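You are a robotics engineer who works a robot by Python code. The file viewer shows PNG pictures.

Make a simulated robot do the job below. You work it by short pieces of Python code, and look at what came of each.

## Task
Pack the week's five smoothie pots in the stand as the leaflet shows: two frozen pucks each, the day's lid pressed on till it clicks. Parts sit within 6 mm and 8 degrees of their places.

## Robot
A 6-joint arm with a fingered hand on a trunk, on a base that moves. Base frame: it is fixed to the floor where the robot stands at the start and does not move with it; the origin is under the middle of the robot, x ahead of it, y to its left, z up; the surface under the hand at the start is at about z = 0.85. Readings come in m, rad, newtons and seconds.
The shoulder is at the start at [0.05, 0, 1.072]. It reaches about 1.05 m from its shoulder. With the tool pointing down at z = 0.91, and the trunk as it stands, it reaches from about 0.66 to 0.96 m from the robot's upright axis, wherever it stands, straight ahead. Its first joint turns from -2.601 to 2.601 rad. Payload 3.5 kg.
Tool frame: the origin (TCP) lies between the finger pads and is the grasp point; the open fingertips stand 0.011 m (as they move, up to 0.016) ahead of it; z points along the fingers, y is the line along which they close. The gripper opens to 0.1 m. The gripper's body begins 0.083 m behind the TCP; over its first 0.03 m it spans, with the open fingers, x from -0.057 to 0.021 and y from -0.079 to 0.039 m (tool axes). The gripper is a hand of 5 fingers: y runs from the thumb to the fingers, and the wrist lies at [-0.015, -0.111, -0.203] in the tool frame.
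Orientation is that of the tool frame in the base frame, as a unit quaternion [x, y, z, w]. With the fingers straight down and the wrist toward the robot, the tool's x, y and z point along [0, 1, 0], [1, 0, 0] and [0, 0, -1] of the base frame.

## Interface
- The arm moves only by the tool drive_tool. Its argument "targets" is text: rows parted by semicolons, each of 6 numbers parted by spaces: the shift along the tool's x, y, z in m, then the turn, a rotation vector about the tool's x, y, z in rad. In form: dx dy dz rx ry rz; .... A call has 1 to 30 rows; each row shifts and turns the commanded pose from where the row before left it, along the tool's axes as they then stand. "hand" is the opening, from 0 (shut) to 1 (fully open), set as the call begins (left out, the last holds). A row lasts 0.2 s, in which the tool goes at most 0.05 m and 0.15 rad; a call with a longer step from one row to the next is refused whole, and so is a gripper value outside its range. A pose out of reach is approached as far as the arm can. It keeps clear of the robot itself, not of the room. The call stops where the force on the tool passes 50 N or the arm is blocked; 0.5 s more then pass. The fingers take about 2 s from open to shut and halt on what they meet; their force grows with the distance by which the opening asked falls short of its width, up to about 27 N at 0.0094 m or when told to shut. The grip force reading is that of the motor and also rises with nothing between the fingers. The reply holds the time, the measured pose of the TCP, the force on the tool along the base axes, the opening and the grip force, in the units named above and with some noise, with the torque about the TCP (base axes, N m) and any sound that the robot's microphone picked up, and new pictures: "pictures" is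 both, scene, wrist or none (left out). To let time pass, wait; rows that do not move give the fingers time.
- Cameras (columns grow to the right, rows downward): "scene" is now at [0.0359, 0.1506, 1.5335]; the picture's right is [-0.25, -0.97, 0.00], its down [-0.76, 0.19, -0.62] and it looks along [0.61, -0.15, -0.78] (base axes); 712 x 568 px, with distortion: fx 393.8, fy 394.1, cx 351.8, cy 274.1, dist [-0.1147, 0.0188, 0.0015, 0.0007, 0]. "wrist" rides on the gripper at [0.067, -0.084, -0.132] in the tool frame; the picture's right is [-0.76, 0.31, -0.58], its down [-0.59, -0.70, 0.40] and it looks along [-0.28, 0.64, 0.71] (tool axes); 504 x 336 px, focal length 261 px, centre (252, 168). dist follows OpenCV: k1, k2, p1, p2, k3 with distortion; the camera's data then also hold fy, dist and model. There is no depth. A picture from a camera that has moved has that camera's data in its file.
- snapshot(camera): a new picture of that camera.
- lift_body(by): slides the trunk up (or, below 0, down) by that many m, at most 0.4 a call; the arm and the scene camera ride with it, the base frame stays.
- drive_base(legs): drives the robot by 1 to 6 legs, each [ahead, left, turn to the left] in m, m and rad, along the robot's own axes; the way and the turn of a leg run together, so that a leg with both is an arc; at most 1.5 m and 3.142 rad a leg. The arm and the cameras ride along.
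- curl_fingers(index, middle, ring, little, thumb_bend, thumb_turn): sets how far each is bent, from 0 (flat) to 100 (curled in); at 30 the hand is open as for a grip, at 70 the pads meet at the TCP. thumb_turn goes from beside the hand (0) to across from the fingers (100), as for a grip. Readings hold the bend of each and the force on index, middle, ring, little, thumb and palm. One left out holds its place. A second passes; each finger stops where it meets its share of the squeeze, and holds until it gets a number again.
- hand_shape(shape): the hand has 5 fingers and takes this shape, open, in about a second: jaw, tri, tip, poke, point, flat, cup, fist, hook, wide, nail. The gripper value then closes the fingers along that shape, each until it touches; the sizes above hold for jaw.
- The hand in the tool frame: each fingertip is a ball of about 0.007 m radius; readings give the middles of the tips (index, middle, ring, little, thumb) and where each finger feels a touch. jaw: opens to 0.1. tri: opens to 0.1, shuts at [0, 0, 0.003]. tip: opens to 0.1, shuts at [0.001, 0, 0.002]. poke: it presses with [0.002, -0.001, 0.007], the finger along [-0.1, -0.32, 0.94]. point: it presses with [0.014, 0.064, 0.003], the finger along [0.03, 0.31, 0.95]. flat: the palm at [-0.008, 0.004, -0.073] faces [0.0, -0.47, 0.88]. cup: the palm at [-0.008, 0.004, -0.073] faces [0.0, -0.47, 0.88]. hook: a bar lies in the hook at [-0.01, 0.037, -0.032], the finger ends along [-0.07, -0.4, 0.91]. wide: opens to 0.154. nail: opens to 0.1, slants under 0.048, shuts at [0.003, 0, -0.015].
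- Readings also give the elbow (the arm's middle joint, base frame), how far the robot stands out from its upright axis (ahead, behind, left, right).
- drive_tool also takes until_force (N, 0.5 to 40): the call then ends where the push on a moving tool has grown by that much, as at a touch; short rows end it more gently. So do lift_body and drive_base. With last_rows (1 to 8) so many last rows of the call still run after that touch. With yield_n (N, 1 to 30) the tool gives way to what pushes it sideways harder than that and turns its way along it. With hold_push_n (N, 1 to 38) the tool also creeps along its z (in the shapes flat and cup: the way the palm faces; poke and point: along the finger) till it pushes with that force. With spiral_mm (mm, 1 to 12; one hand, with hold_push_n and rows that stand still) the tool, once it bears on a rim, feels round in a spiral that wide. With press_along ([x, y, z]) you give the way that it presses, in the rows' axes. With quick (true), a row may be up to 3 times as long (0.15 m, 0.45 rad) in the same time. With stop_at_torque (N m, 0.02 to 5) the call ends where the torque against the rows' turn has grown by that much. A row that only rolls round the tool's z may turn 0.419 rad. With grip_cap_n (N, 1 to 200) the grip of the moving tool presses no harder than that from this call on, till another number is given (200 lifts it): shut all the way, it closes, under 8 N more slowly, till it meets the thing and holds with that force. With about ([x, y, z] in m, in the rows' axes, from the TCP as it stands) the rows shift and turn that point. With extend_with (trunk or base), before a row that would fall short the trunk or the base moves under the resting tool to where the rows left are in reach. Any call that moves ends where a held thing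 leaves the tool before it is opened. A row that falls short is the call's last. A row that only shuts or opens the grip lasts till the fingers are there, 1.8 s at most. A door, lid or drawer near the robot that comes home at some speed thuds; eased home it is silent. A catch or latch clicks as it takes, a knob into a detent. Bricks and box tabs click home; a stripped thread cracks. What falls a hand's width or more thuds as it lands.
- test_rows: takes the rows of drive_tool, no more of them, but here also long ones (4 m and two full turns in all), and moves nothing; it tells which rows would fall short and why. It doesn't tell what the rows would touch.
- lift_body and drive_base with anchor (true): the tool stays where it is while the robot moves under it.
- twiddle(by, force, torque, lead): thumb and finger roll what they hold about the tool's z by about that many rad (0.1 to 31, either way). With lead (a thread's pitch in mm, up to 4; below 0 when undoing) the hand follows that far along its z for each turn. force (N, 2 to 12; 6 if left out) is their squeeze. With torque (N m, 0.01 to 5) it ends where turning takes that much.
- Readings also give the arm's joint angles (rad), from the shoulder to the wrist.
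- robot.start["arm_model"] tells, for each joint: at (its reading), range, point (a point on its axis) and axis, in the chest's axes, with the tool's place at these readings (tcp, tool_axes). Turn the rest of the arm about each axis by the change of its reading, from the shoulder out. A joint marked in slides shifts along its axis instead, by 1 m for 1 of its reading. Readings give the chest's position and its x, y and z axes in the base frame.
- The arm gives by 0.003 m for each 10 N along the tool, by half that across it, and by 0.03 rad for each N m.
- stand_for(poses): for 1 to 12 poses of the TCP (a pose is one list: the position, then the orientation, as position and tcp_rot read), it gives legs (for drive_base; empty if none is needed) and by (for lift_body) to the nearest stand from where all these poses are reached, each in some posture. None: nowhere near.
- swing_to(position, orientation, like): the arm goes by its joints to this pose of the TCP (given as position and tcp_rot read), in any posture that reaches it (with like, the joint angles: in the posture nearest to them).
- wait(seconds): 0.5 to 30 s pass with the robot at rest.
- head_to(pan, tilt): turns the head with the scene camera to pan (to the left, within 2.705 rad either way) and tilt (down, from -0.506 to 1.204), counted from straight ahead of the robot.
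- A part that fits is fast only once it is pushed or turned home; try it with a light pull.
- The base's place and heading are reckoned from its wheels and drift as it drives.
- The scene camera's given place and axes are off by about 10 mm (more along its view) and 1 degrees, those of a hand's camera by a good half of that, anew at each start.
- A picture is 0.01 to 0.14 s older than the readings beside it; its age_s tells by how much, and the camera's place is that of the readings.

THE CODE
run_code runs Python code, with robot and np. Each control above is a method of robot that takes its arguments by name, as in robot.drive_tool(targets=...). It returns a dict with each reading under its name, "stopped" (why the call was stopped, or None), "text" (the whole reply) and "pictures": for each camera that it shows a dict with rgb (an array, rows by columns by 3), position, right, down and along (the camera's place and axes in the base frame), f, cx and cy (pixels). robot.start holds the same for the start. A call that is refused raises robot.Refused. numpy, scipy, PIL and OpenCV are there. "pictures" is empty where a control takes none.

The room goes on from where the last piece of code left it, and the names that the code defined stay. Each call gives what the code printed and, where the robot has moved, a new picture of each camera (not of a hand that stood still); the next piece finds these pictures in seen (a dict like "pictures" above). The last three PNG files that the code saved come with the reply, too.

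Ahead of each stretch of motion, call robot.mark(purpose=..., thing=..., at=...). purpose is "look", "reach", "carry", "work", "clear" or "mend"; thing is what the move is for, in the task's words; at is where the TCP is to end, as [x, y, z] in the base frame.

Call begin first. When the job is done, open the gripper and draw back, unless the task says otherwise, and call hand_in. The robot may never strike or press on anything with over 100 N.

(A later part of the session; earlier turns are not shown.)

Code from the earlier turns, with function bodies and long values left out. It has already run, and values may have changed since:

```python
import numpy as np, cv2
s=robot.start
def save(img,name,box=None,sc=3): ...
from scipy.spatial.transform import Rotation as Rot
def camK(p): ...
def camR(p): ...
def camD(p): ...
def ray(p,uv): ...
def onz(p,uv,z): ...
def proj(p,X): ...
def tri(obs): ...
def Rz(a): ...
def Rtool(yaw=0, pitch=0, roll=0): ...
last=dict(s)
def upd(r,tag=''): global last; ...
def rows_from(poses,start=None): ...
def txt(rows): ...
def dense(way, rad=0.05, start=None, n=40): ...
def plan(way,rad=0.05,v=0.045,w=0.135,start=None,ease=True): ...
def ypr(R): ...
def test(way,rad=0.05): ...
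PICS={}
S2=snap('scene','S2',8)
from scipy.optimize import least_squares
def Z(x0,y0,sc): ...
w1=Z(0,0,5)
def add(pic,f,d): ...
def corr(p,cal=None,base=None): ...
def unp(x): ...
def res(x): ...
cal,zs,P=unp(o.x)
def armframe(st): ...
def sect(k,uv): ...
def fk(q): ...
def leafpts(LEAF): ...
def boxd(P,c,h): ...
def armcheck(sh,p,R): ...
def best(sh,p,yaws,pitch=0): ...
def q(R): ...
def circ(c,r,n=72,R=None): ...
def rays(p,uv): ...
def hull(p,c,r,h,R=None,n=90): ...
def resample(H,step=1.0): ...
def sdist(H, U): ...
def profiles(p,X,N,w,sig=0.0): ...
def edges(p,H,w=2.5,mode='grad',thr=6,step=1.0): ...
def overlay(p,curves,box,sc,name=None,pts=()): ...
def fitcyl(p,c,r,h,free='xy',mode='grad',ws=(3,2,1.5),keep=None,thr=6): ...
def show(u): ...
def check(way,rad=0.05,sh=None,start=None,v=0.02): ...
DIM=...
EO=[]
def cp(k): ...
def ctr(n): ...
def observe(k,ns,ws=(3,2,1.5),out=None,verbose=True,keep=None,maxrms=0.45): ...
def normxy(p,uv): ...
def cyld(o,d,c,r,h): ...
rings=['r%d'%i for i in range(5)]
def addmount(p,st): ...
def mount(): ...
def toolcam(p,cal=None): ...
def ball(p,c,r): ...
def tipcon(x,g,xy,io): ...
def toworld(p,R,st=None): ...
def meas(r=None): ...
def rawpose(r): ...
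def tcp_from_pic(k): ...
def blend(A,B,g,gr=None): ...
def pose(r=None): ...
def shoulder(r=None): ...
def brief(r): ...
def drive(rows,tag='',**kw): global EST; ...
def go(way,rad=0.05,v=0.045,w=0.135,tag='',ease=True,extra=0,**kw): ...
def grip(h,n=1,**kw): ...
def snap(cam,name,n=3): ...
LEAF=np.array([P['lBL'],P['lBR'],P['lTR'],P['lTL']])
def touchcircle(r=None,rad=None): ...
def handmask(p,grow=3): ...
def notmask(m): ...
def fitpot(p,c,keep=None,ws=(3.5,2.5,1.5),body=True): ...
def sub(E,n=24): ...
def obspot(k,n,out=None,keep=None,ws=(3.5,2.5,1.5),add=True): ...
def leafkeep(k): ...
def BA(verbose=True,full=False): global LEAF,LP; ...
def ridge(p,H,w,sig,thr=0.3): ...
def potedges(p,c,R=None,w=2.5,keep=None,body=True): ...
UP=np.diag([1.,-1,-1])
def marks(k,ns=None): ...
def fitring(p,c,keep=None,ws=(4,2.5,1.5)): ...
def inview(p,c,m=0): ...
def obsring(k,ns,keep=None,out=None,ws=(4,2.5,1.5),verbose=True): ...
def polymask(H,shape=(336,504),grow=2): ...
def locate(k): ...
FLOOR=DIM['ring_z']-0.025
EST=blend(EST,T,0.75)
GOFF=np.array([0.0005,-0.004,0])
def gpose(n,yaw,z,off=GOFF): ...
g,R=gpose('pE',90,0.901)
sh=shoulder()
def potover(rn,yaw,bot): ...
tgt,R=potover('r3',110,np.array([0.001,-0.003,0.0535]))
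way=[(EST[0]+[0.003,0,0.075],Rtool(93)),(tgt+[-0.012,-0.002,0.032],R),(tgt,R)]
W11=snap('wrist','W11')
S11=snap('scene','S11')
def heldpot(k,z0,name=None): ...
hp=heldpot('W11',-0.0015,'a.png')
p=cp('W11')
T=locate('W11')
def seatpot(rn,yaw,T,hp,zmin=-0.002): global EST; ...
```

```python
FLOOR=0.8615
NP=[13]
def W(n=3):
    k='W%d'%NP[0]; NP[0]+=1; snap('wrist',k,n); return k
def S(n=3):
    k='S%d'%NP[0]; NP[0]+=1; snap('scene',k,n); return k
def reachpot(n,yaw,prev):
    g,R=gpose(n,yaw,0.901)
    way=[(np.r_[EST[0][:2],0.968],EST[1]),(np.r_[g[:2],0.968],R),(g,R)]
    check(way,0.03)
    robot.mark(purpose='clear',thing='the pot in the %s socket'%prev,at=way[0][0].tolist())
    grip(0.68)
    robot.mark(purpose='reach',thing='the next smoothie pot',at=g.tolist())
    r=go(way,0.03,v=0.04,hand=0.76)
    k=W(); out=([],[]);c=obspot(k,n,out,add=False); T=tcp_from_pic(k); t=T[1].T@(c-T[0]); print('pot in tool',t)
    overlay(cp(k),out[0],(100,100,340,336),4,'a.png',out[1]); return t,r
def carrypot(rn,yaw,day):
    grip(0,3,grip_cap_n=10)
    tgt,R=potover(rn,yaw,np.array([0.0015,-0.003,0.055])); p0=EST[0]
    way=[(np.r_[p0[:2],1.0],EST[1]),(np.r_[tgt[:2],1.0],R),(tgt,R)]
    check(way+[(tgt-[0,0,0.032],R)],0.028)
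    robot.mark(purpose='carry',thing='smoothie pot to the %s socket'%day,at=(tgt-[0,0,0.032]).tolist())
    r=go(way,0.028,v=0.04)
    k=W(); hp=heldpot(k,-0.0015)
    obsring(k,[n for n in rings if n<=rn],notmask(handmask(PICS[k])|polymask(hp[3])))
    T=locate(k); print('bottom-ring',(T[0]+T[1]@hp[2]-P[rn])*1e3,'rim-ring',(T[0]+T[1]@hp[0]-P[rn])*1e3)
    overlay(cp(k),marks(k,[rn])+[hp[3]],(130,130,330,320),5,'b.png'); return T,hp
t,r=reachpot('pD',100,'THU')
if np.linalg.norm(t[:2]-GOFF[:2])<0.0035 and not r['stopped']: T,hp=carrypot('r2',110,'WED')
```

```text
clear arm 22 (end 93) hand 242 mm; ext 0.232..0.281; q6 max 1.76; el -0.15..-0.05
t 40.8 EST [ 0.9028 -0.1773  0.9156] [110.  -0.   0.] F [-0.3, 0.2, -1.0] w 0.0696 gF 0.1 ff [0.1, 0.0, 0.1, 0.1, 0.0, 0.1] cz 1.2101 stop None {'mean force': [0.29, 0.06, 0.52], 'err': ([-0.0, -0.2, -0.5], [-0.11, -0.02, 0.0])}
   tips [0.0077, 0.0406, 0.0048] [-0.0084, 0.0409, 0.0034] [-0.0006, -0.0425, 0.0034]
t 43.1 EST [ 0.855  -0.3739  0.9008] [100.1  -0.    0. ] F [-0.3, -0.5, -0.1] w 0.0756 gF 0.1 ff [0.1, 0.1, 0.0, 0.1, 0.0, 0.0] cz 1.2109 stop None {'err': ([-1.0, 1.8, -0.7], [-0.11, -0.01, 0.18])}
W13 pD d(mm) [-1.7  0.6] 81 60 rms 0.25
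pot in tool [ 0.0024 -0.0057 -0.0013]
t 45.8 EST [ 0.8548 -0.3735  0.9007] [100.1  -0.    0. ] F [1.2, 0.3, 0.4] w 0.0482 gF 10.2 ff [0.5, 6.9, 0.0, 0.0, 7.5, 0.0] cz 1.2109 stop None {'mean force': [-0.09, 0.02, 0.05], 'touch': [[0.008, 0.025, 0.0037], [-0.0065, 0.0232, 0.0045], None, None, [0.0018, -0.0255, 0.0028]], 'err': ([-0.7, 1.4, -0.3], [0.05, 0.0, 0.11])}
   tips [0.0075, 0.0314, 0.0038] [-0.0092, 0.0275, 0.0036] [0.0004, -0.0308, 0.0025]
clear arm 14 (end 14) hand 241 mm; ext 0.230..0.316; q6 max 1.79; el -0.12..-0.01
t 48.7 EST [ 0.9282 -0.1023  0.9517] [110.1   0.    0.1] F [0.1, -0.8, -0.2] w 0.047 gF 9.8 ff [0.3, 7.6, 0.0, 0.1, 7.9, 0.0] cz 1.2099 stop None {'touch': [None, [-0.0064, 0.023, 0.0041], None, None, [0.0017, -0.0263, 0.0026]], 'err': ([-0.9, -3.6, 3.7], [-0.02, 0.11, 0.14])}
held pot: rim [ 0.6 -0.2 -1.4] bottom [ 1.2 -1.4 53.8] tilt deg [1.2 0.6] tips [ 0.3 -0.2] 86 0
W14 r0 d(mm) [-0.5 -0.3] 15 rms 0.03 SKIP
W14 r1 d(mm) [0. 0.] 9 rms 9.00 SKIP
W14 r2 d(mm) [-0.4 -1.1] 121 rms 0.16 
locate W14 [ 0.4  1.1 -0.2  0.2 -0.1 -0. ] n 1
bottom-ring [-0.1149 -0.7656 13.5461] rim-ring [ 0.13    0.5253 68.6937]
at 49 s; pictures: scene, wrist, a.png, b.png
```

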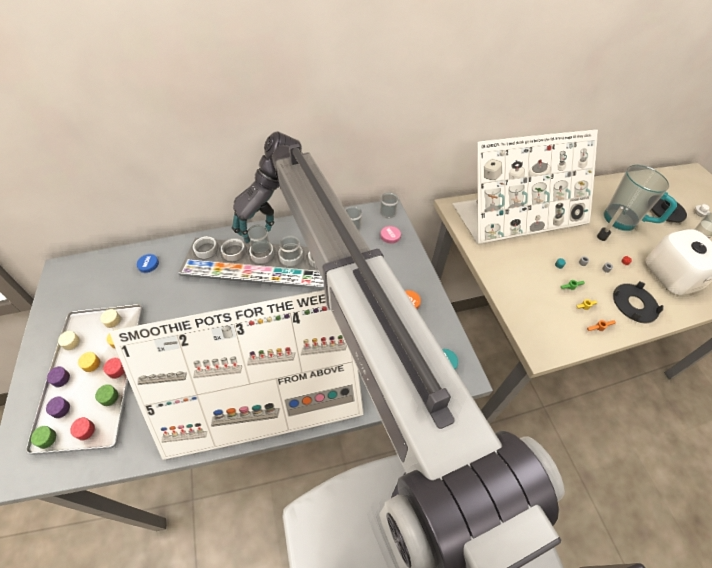

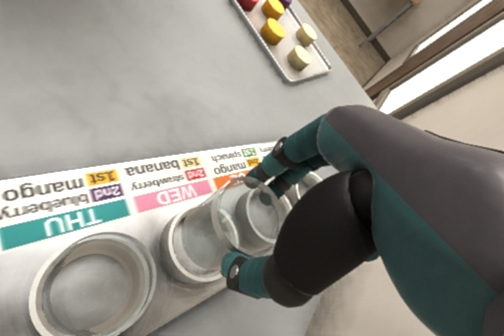

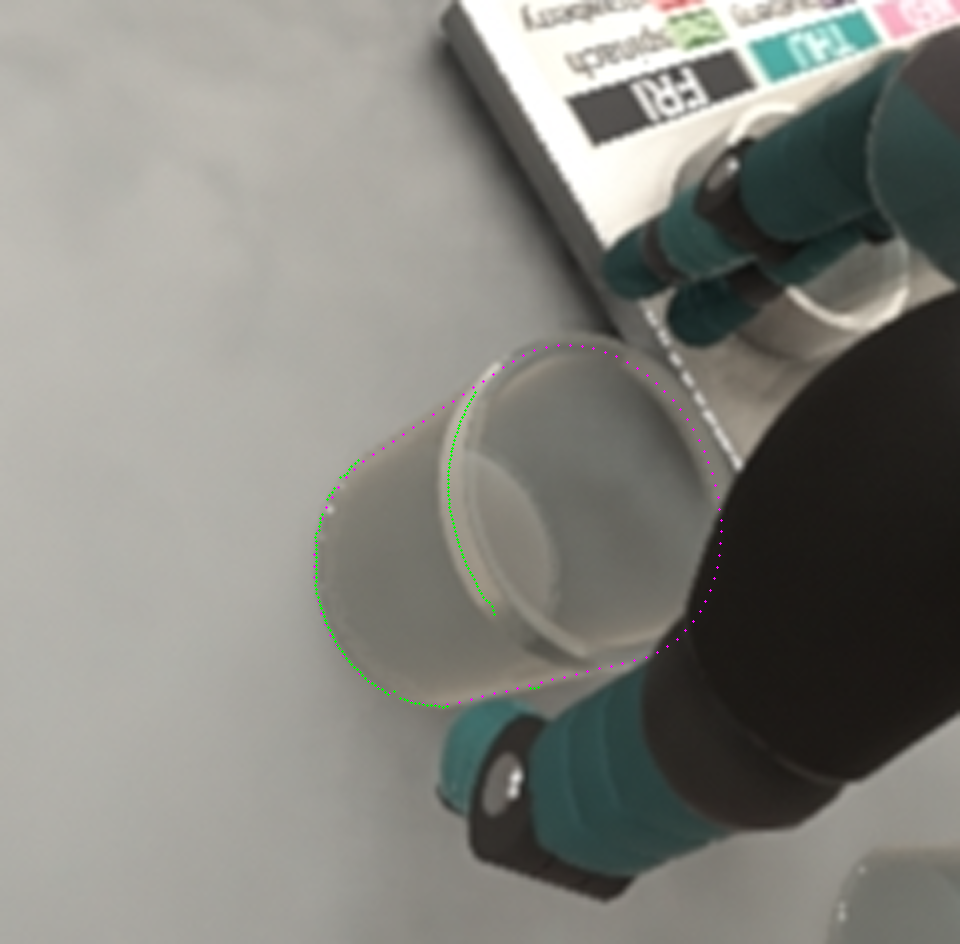

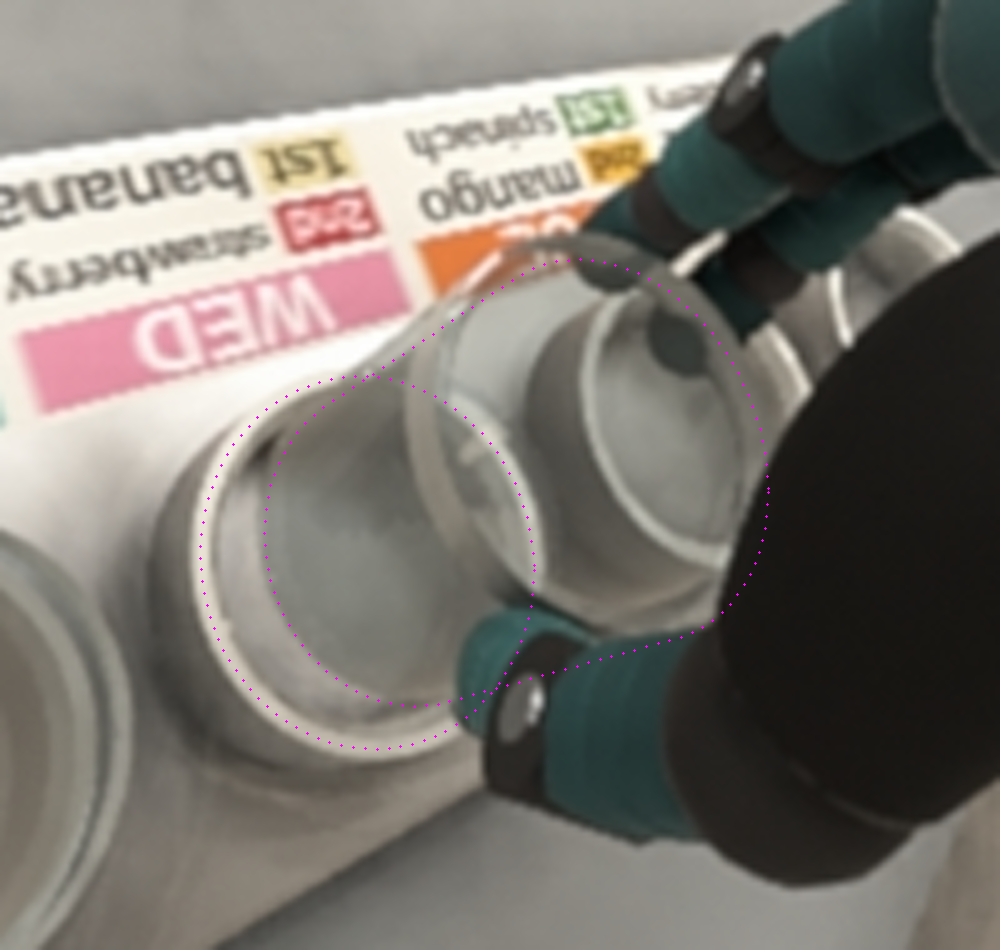

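```python
def cmdpose():
    r=robot.test_rows(targets='0 0 0 0 0 0'); key=[k for k in r if k.startswith('fingertips')][0]
    B=np.array(r[key]); A=np.array(last['fingertips']); R=rawpose(last)[1]
    return toworld((B-A@R.T).mean(0),R)[0]
print(robot.test_rows(targets='0 0 0 0 0 0'))
print('cmd',cmdpose(),'meas',meas()[0],'pic',T[0],'planned',potover('r2',110,np.array([0.0015,-0.003,0.055]))[0]); print(last['text'])
save(PICS['W14']['rgb'],'a.png',(150,150,310,310),7)
```

```text
{'stopped': None, 'text': 'every row is in reach\nfingertips at the last pose, as now bent (base frame): [[0.912, -0.071, 0.945], [0.929, -0.07, 0.945], [0.959, -0.108, 1.005], [0.966, -0.103, 1.012], [0.941, -0.127, 0.946]]', 'every row is in reach': '', 'fingertips at the last pose, as now bent (base frame)': [[0.912, -0.071, 0.945], [0.929, -0.07, 0.945], [0.959, -0.108, 1.005], [0.966, -0.103, 1.012], [0.941, -0.127, 0.946]], 'pictures': {}}
cmd [ 0.929  -0.1005  0.9489] meas [ 0.9282 -0.1023  0.9517] pic [ 0.9293 -0.1011  0.9514] planned [ 0.9291 -0.0988  0.948 ]
time_s: 48.7
position: [0.9295, -0.1, 0.9517]
tcp_rot: [-0.176, 0.984, 0.0, -0.001]
contact_force: [0.1, -0.8, -0.2]
ft_torque: [0.04, 0.01, 0.01]
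gripper_width: 0.047
gripper_force: 9.8
shape: tri
bend: [50.0, 54.0, 100.0, 100.0, 52.0, 100.0]
finger forces: [0.3, 7.6, 0.0, 0.1, 7.9, 0.0]
fingertips: [[0.0075, 0.0314, 0.0038], [-0.008, 0.0272, 0.0042], [-0.0233, -0.019, -0.0565], [-0.0319, -0.0166, -0.0625], [-0.0001, -0.0313, 0.0024]]
touch: [-, [-0.0064, 0.023, 0.0041], -, -, [0.0017, -0.0263, 0.0026]]
joint angles: [-0.15, 1.501, 0.0, 0.312, 0.632, -1.641, -1.78]
elbow: [0.8832, -0.2145, 1.1616]
joints allow a turn about the tool's z of: [3.665, -0.175]
trunk travel left (down, up): [-0.706, 0.004]
robot x, y, heading: [0.1492, -0.3125, -0.005]
stands out: [0.878, 0.329, 0.31, 0.31]
chest position: [0.1504, -0.3136, 1.2099]
chest axes: [[1.0, -0.005, 0.0002], [0.005, 1.0, -0.001], [-0.0002, 0.001, 1.0]]
head pan, tilt: [-0.248, 0.897]
at 49 s; pictures: scene, wrist, a.png
```

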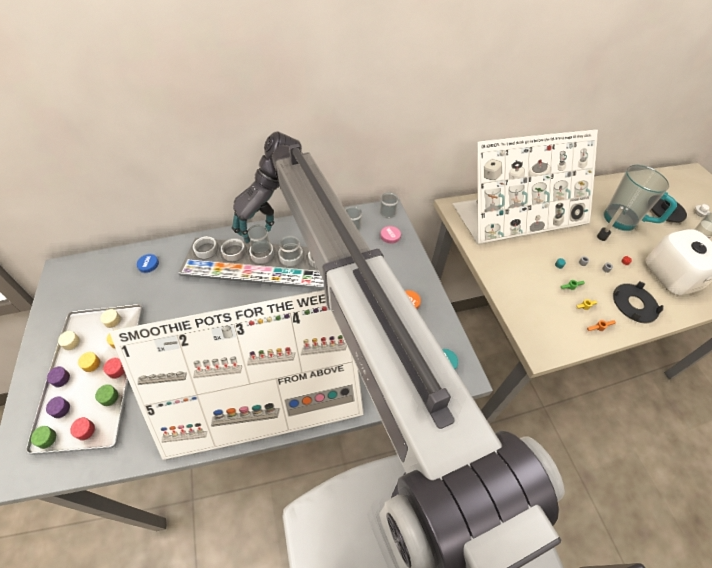

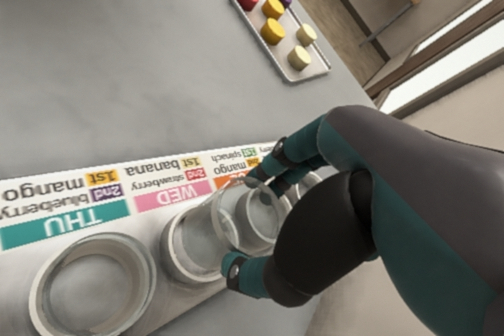

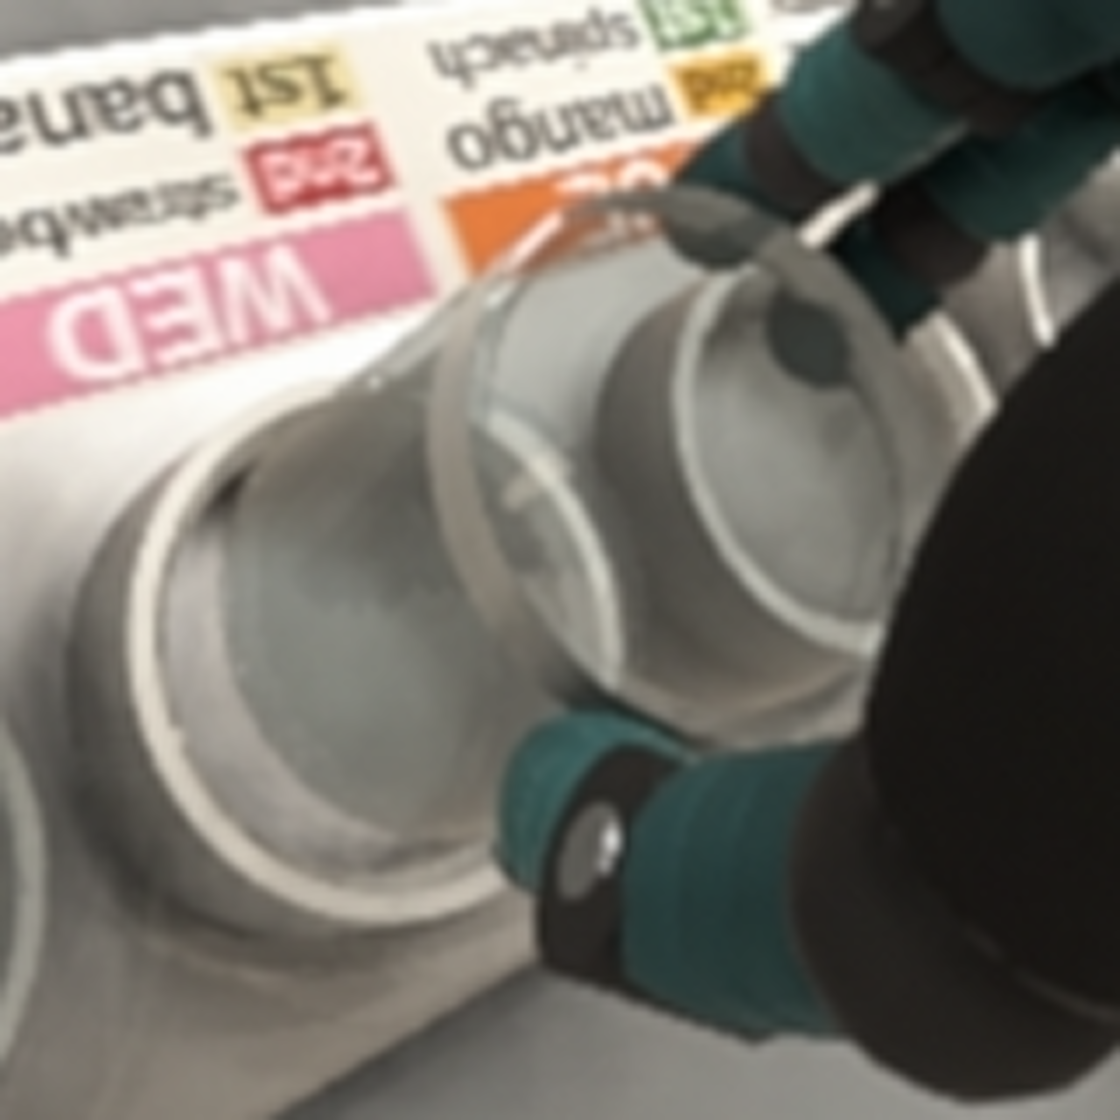

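```python
hp=(np.array([0.0033,-0.0008,-0.0015]),hp[1],np.array([0.0023,-0.0004,0.054]),hp[3])
def seatpot(rn,yaw,T,hp,zmin=-0.003):
    global EST
    c=cmdpose(); EST=blend(EST,T,0.85); EST=(np.r_[0.6*EST[0][:2]+0.4*c[:2],c[2]],EST[1]); R=Rtool(yaw); off=np.r_[(hp[2][:2]+hp[0][:2])/2,hp[2][2]]
    tgt=np.r_[P[rn][:2],FLOOR]-R@off; print('target',tgt,'cmd',c,'pic',T[0])
    way=[(tgt+[0,0,0.025],R),(tgt+[0,0,zmin],R)]; check(way,0.003)
    return go(way,0.003,v=0.005,ease=False,until_force=3)
def brief(r):
    ex={k:v for k,v in r.items() if k not in s and k not in("joints allow a turn about the tool's z of",'touch') and not k.startswith('stopped')}
    print('t',r['time_s'],'EST',EST[0],np.round(ypr(EST[1]),1),'F',r['contact_force'],'w',r['gripper_width'],'gF',r['gripper_force'],'ff',r.get('finger forces'),'cz',r['chest position'][2],'STOP '+r['stopped'][:70] if r['stopped'] else '',ex if ex else '')
r=seatpot('r2',110,T,hp)
k=S(); overlay(cp(k),[proj(cp(k),LEAF)],(160,150,440,350),5,'b.png');
sh=shoulder()
for n in('pA','pB'): print(n,[(y,round(armcheck(sh,gpose(n,y,0.901)[0],Rtool(y))[2],3)) for y in range(-10,100,10)])
```

```text
target [ 0.9311 -0.1006  0.9155] cmd [ 0.929  -0.1005  0.9489] pic [ 0.9293 -0.1011  0.9514]
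clear arm 12 (end 12) hand 285 mm; ext 0.316..0.318; q6 max 1.61; el -0.12..-0.10
t 50.5 EST [ 0.9309 -0.099   0.9301] [110.1  -0.    0. ] F [0.3, -0.9, 0.2] w 0.0476 gF 10.2 ff [0.3, 6.9, 0.0, 0.1, 8.1, 0.0] cz 1.2099 STOP stopped in row 6: the force on the tool changed by as much as was aske {'err': ([-0.3, 1.5, 17.6], [-0.0, 0.0, 0.14])}
pA [(-10, np.float64(0.22)), (0, np.float64(0.223)), (10, np.float64(0.229)), (20, np.float64(0.239)), (30, np.float64(0.252)), (40, np.float64(0.267)), (50, np.float64(0.284)), (60, np.float64(0.302)), (70, np.float64(0.32)), (80, np.float64(0.339)), (90, np.float64(0.357))]
pB [(-10, np.float64(0.276)), (0, np.float64(0.282)), (10, np.float64(0.291)), (20, np.float64(0.303)), (30, np.float64(0.318)), (40, np.float64(0.334)), (50, np.float64(0.352)), (60, np.float64(0.371)), (70, np.float64(0.389)), (80, np.float64(0.408)), (90, np.float64(0.425))]
at 50 s; pictures: scene, wrist, b.png
```

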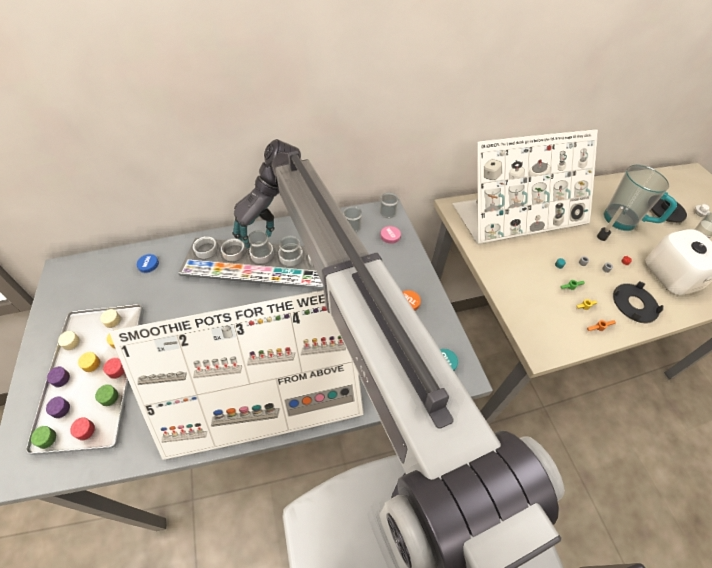

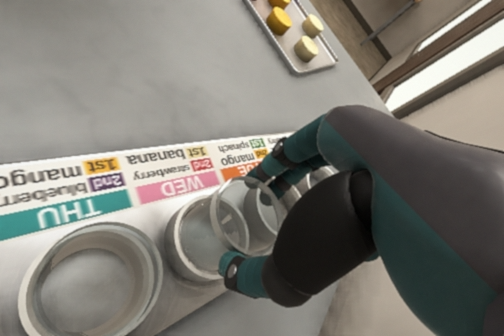

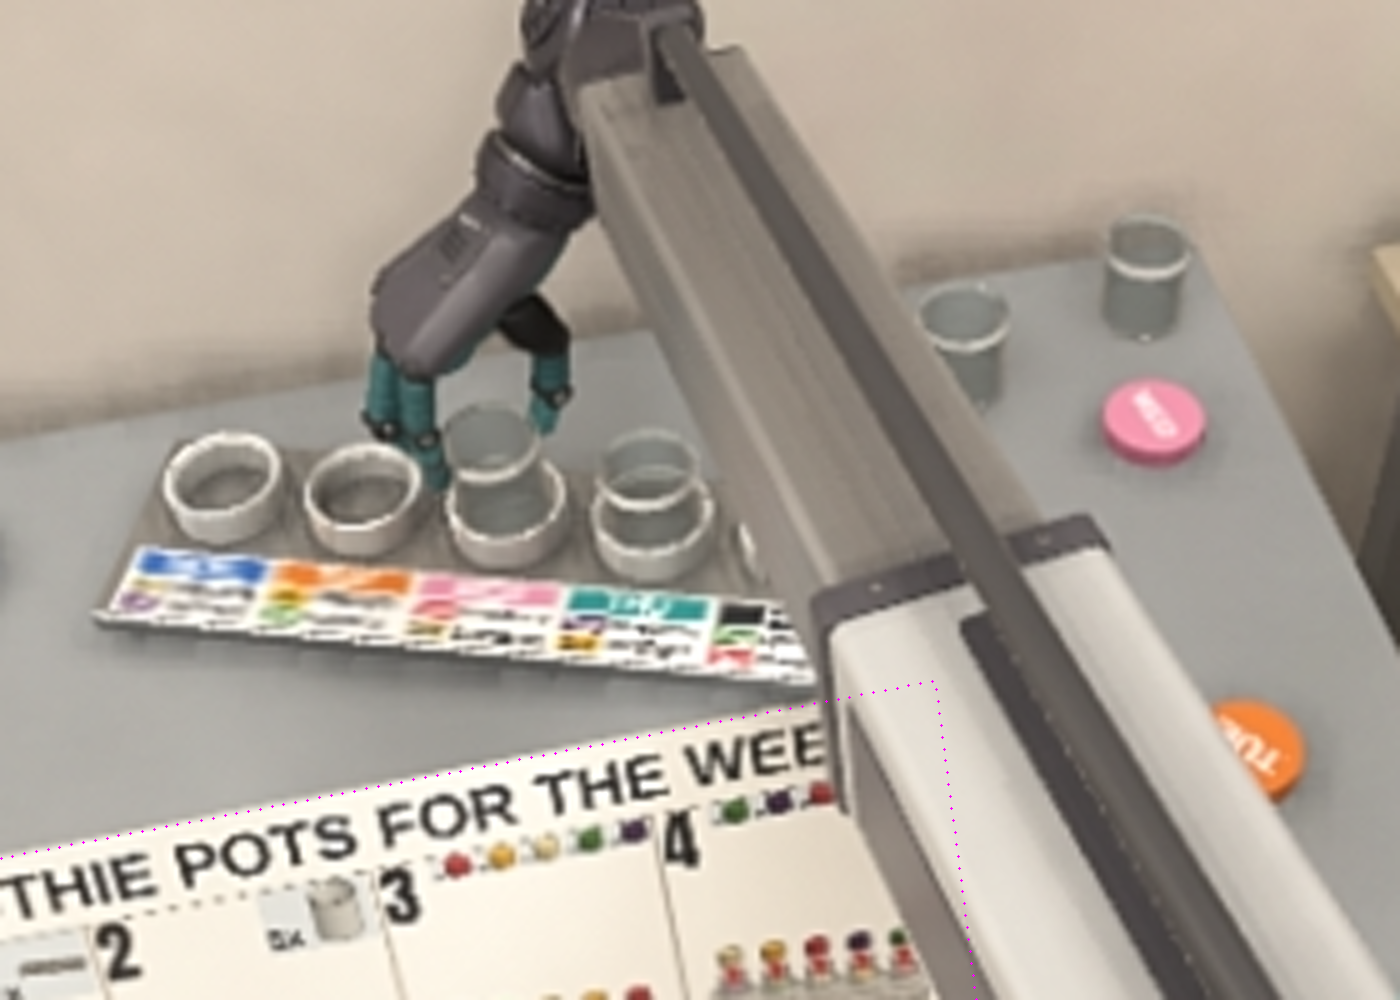

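```python
k=W(); hp=heldpot(k,-0.0015)
obsring(k,['r2'],notmask(handmask(PICS[k])|polymask(hp[3])))
T=locate(k); print('bottom-ring',(T[0]+T[1]@hp[2]-P['r2'])*1e3,'rim-ring',(T[0]+T[1]@hp[0]-P['r2'])*1e3, cmdpose(),T[0])
save(PICS[k]['rgb'],'a.png',(150,150,310,310),7)
overlay(cp(k),[hull(cp(k),np.r_[P['r2'][:2],0.9325],0.0265,0),hull(cp(k),np.r_[P['r2'][:2],0.9325],0.0253,0.056)],(150,150,310,310),7,'b.png'); print(last['text'])
```

```text
held pot: rim [ 1.5 -0.6 -1.4] bottom [ 3.4 -2.  53.8] tilt deg [1.4 1.9] tips [ 0.9 -0.6] 70 1
W16 r2 d(mm) [-1.6 -0.9] 119 rms 0.18 
locate W16 [ 1.5  1.  -0.4  0.2 -0.3 -0.1] n 1
bottom-ring [ 0.4139  0.6369 -8.2565] rim-ring [ 1.6407  2.6227 46.8574] [ 0.9308 -0.0998  0.9301] [ 0.9315 -0.0984  0.9296]
time_s: 50.5
position: [0.9322, -0.0967, 0.9301]
tcp_rot: [-0.176, 0.984, 0.0, 0.0]
contact_force: [0.3, -0.9, 0.2]
ft_torque: [-0.07, -0.01, 0.02]
gripper_width: 0.0476
gripper_force: 10.2
shape: tri
bend: [50.0, 54.0, 100.0, 100.0, 52.0, 100.0]
finger forces: [0.3, 6.9, 0.0, 0.1, 8.1, 0.0]
fingertips: [[0.0075, 0.0314, 0.0038], [-0.008, 0.0272, 0.0042], [-0.0233, -0.019, -0.0565], [-0.0319, -0.0166, -0.0625], [0.001, -0.0321, 0.0033]]
touch: [-, [-0.0061, 0.0219, 0.0046], -, -, [0.0021, -0.0263, 0.0031]]
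joint angles: [-0.155, 1.473, 0.0, 0.318, 0.63, -1.614, -1.792]
elbow: [0.8882, -0.2122, 1.1444]
joints allow a turn about the tool's z of: [3.665, -0.175]
trunk travel left (down, up): [-0.706, 0.004]
robot x, y, heading: [0.1492, -0.3125, -0.005]
stands out: [0.88, 0.329, 0.31, 0.31]
chest position: [0.1504, -0.3137, 1.2099]
chest axes: [[1.0, -0.0051, 0.0002], [0.0051, 1.0, -0.0009], [-0.0002, 0.0009, 1.0]]
head pan, tilt: [-0.248, 0.897]
stopped in row 6: the force on the tool changed by as much as was asked; the commanded pose now lies on the row's line, as far along as the tool got
at 50 s; pictures: scene, wrist, a.png, b.png
```

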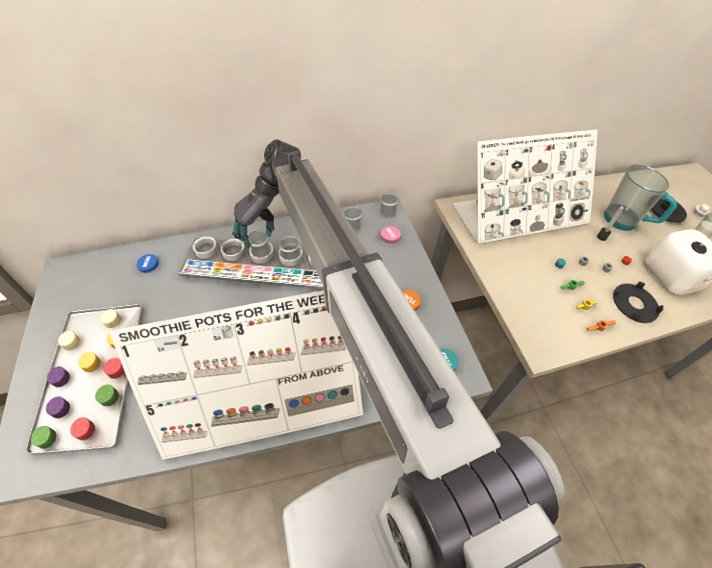

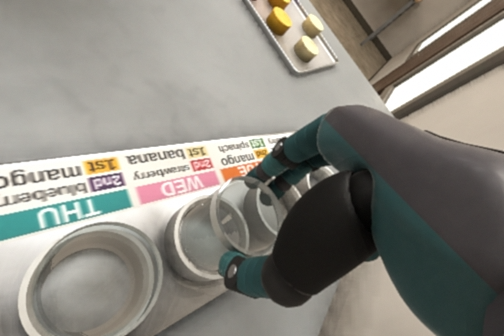

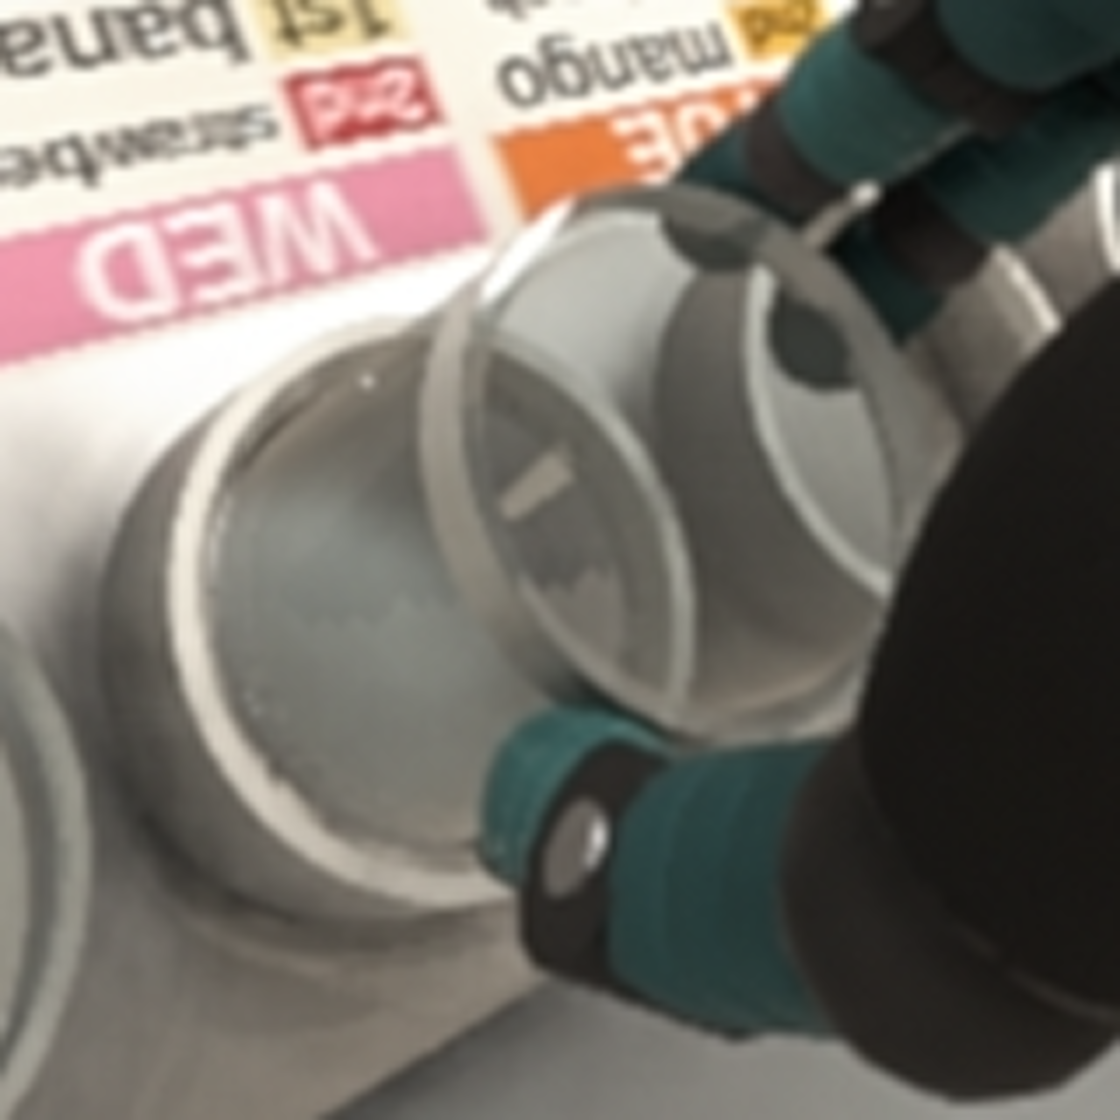

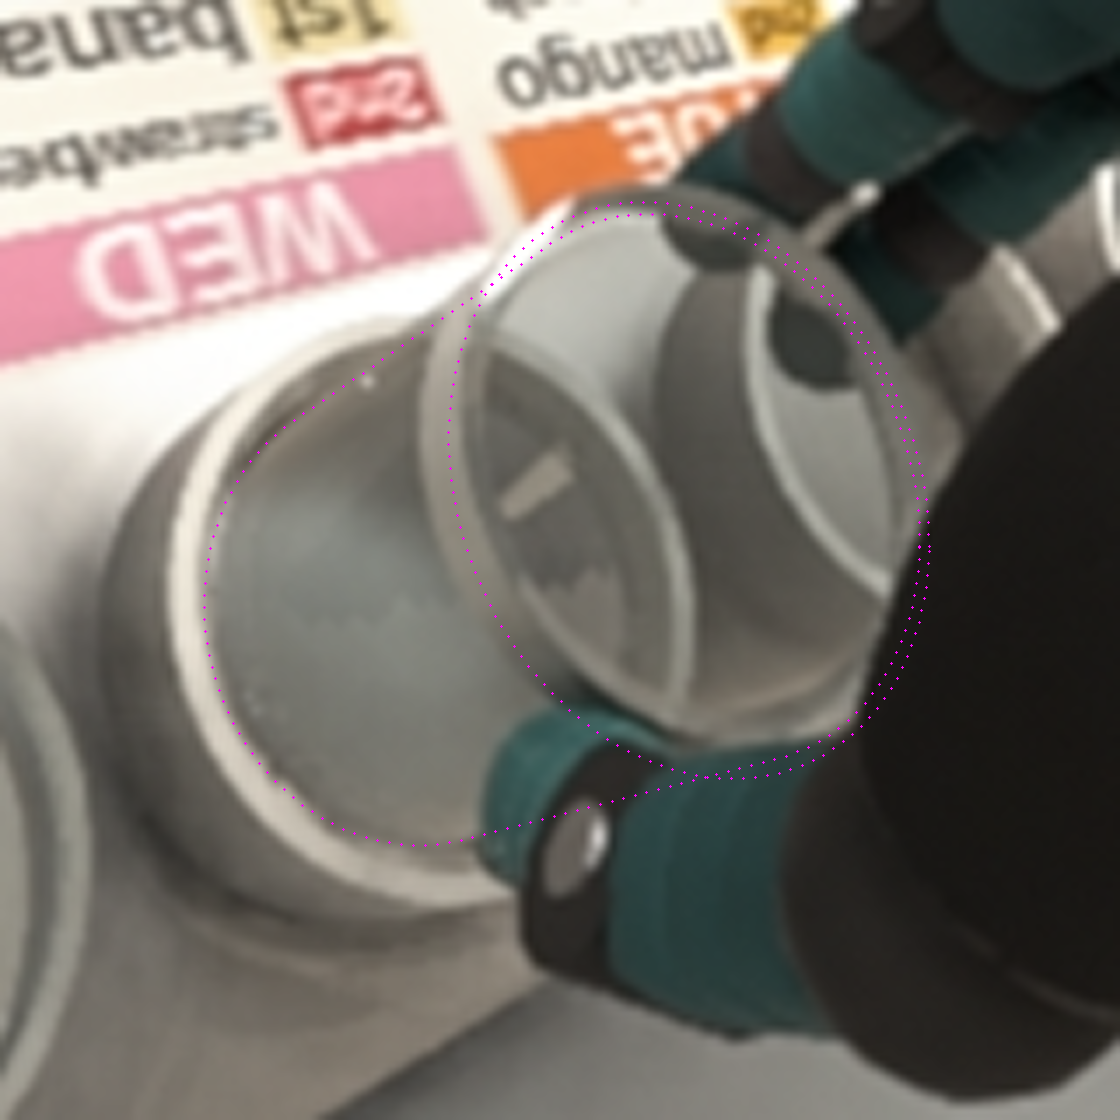

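```python
EST=(T[0],EST[1]); R=Rtool(110)
tgt=np.r_[T[0][:2]+[-0.0004,-0.0022],0.9135]
r=go([(np.r_[tgt[:2],0.927],R),(tgt,R)],0.002,v=0.005,ease=False,until_force=3.5)
k=S(); overlay(cp(k),[proj(cp(k),LEAF)],(160,150,440,350),5,'b.png');
```

```text
t 52.2 EST [ 0.9315 -0.1019  0.915 ] [109.7  -0.   -0.1] F [0.2, -0.4, 2.1] w 0.0471 gF 10.2 ff [0.1, 8.0, 0.0, 0.0, 8.2, 0.0] cz 1.2099 STOP stopped in row 4: the force on the tool changed by as much as was aske {'err': ([0.3, -1.4, 1.5], [0.02, -0.11, -0.34])}
at 52 s; pictures: scene, wrist, b.png
```

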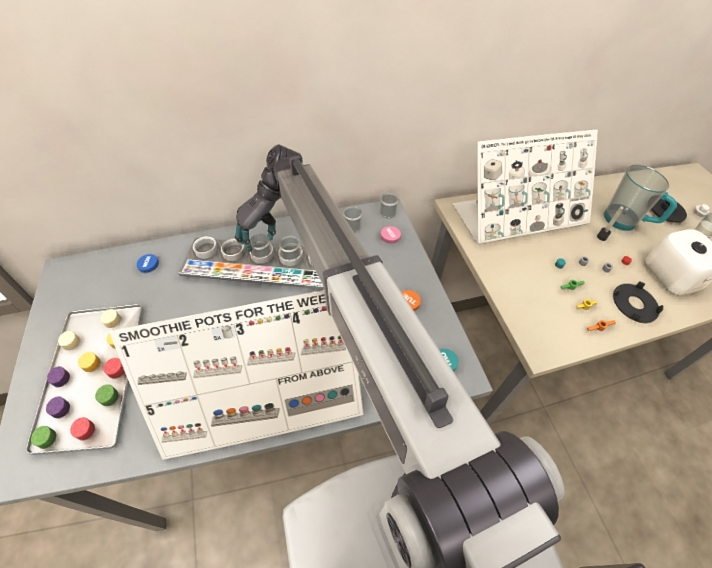

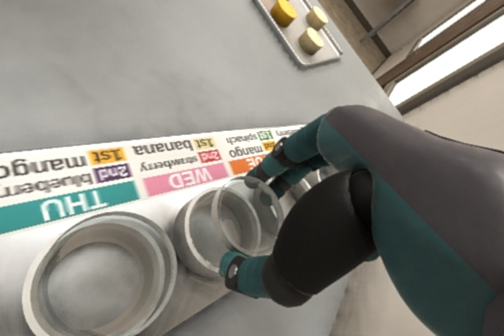

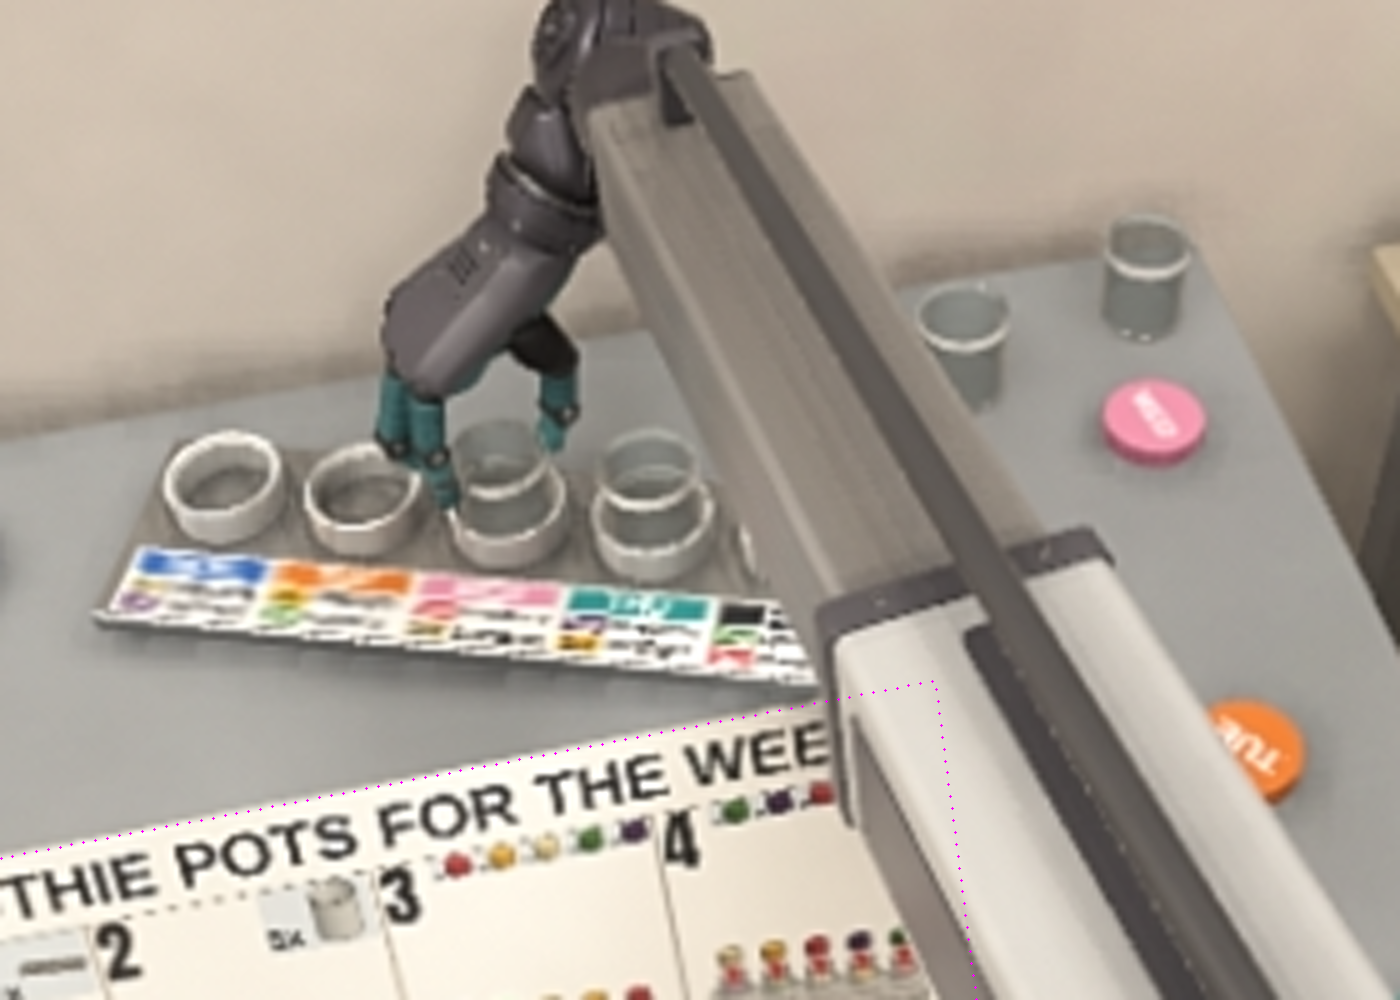

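```python
p=cp('S2'); z=Z(100,110,3)
print('skirting foot',onz(p,(5,377),0),onz(p,(138,350),0),'table back',onz(p,z(168,295),0.8473),onz(p,z(900,187),0.8473))
save(S2['rgb'],'c.png',(0,320,160,400),8)
def mark_cmd():
    global EST
    c=cmdpose(); EST=(0.7*c+0.3*EST[0],EST[1])
def heldpot(k,z0,name=None):
    p=toolcam(PICS[k]); st=PICS[k]['state']; ft=np.array(st['fingertips']); keep=notmask(handmask(p))
    tc=np.array([0.0015,((ft[0,1]+ft[1,1])/2+ft[4,1])/2+0.0008])
    x=np.r_[tc[:2],z0,0,0]; RR=lambda x:Rot.from_rotvec([x[3],x[4],0]).as_matrix()@UP
    for w in(4,3,2):
        E,F=potedges(p,x[:3],RR(x),w,keep)
        def f(x):
            R=RR(x); ct=x[:3]+R[:,2]*(0.004-x[2])/R[2,2]; rob=lambda r:r/np.sqrt(1+r*r)
            return np.r_[rob(sdist(hull(p,x[:3],DIM['pot_r'],DIM['pot_h'],R),E))*.4,rob(sdist(hull(p,x[:3]-R[:,2]*.0025,DIM['band_r'],0,R),F))*.4,(ct[:2]-tc[:2])/[.001,.0005],(x[2]-z0)/.0006,x[3:]/.02]
        o=least_squares(f,x,x_scale=[.001]*3+[.02]*2); x=o.x
    R=RR(x); bot=x[:3]-R[:,2]*DIM['pot_h']
    print('held pot: rim',np.round(x[:3]*1e3,1),'bottom',np.round(bot*1e3,1),'tilt deg',np.round(np.degrees(x[3:]),1),'tips',np.round(tc*1e3,1),len(E),len(F))
    return x[:3],R,bot,hull(p,x[:3],DIM['pot_r'],DIM['pot_h'],R)
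mark_cmd()
g,R=gpose('pA',55,0.901)
o=check([(np.r_[EST[0][:2],0.968],EST[1]),(np.r_[g[:2],0.968],R),(g,R)],0.03)
o=check([(np.r_[P['r1'][:2],1.0],Rtool(88))],start=(np.r_[g[:2],1.0],R))
```

```text
skirting foot [1.0768 1.6144 0.    ] [1.0968 0.9432 0.    ] table back [1.0737 0.5419 0.8473] [ 1.0754 -0.2805  0.8473]
clear arm 23 (end 82) hand 280 mm; ext 0.282..0.314; q6 max 1.65; el -0.14..-0.05
clear arm 49 (end 50) hand 274 mm; ext 0.276..0.308; q6 max 1.41; el -0.01..-0.01
at 52 s; pictures: scene, wrist, c.png
```

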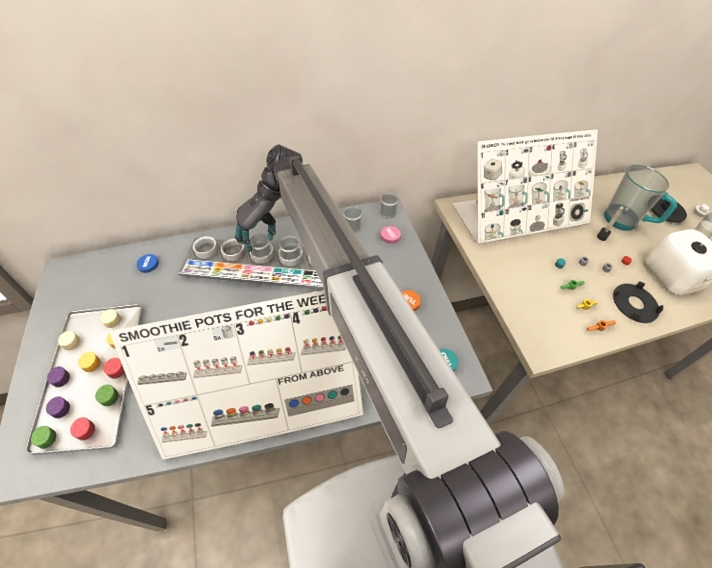

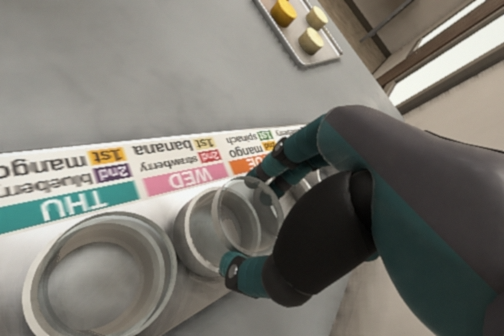

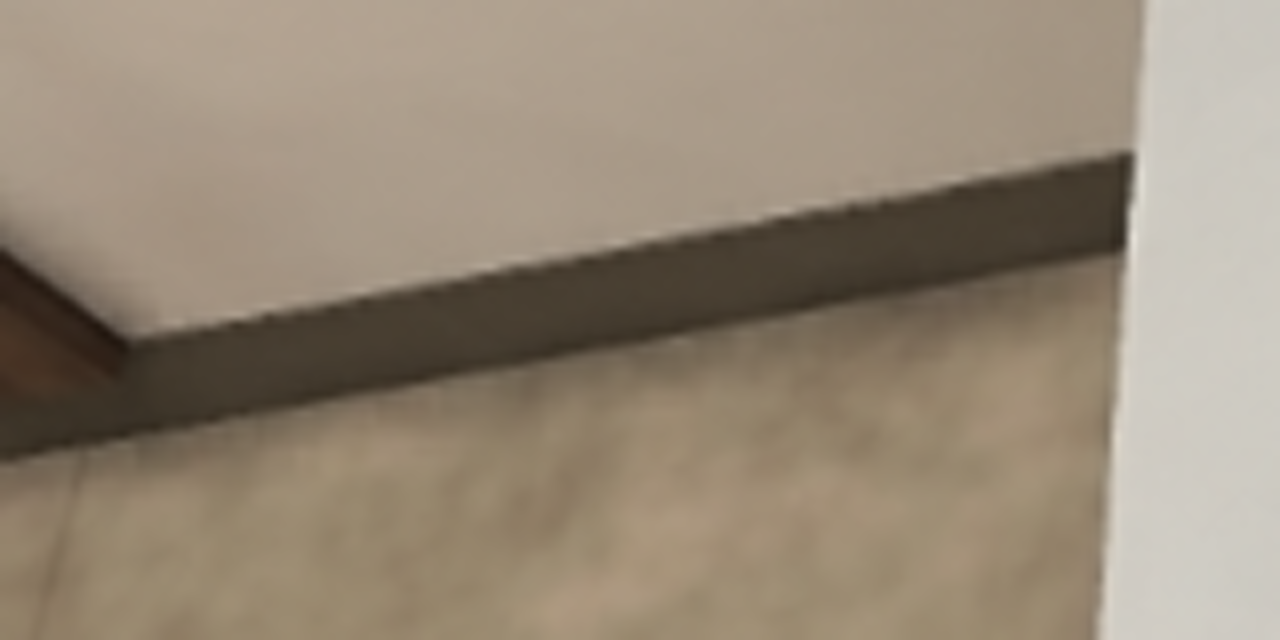

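```python
z=Z(0,320,8); print('skirt',onz(cp('S2'),z(80,448),0),onz(cp('S2'),z(1125,250),0),onz(cp('W1'),w1(1128,1000),0),onz(cp('W1'),w1(1283,1070),0))
t,r=reachpot('pA',55,'WED')
if np.linalg.norm(t[:2]-GOFF[:2])<0.0035 and not r['stopped']: T,hp=carrypot('r1',88,'TUE')
```

```text
skirt [1.0804 1.5916 0.    ] [1.09   0.9318 0.    ] [ 1.1189 -0.9594 -0.    ] [ 1.1185 -1.1996  0.    ]
clear arm 23 (end 82) hand 280 mm; ext 0.282..0.314; q6 max 1.65; el -0.14..-0.05
t 53.9 EST [ 0.931  -0.1021  0.9154] [109.7  -0.1  -0.1] F [0.3, -1.0, -0.4] w 0.0692 gF 0.0 ff [0.1, 0.0, 0.0, 0.0, 0.0, 0.0] cz 1.2099  {'mean force': [0.25, 0.13, 0.47], 'err': ([0.4, 0.0, -1.1], [-0.11, -0.02, -0.0])}
   tips [0.0077, 0.042, 0.0046] [-0.0084, 0.0409, 0.004] [-0.0004, -0.0428, 0.0033]
t 57.4 EST [ 0.9997 -0.3736  0.9014] [55.   0.1  0.1] F [-0.5, -0.2, 0.0] w 0.0756 gF 0.1 ff [0.0, 0.0, 0.0, 0.0, 0.0, 0.0] cz 1.2108  {'err': ([-0.7, -1.8, 1.3], [0.25, 0.04, -0.06])}
W18 pA d(mm) [-1.1 -0.4] 79 63 rms 0.24
pot in tool [ 0.0008 -0.0042  0.001 ]
t 59.6 EST [ 0.9995 -0.3739  0.9017] [55.   0.1  0.1] F [-0.3, -0.3, -0.4] w 0.0471 gF 0.1 ff [0.3, 0.2, 0.1, 0.1, 0.5, 0.0] cz 1.2108  {'mean force': [0.22, -0.05, 0.01], 'err': ([-0.5, -1.1, 0.9], [0.15, 0.02, -0.04])}
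   tips [0.0092, 0.0279, 0.0046] [-0.0082, 0.0275, 0.0052] [0.0001, -0.0362, 0.0026]
clear arm 13 (end 13) hand 275 mm; ext 0.276..0.315; q6 max 1.40; el -0.12..-0.01
t 63.5 EST [ 0.9577 -0.0214  0.9477] [88.  -0.1 -0. ] F [0.5, -0.3, 0.5] w 0.0443 gF 10.3 ff [5.0, 5.8, 0.0, 0.0, 10.3, 0.1] cz 1.2104  {'err': ([0.8, 1.8, -1.2], [-0.35, -0.11, 0.02])}
held pot: rim [ 1.3 -2.5 -1.5] bottom [ 1.7 -2.3 53.7] tilt deg [-0.1  0.4] tips [ 1.5 -2.3] 95 56
W19 r0 d(mm) [-1.2 -0.6] 46 rms 0.15 
W19 r1 d(mm) [-1.  -0.7] 130 rms 0.18 
locate W19 [ 1.1  0.8 -0.4  0.2 -0.2 -0.4] n 2
bottom-ring [1.8622 2.2574 6.8998] rim-ring [ 2.2291  2.432  62.0616]
at 64 s; pictures: scene, wrist, a.png, b.png
```

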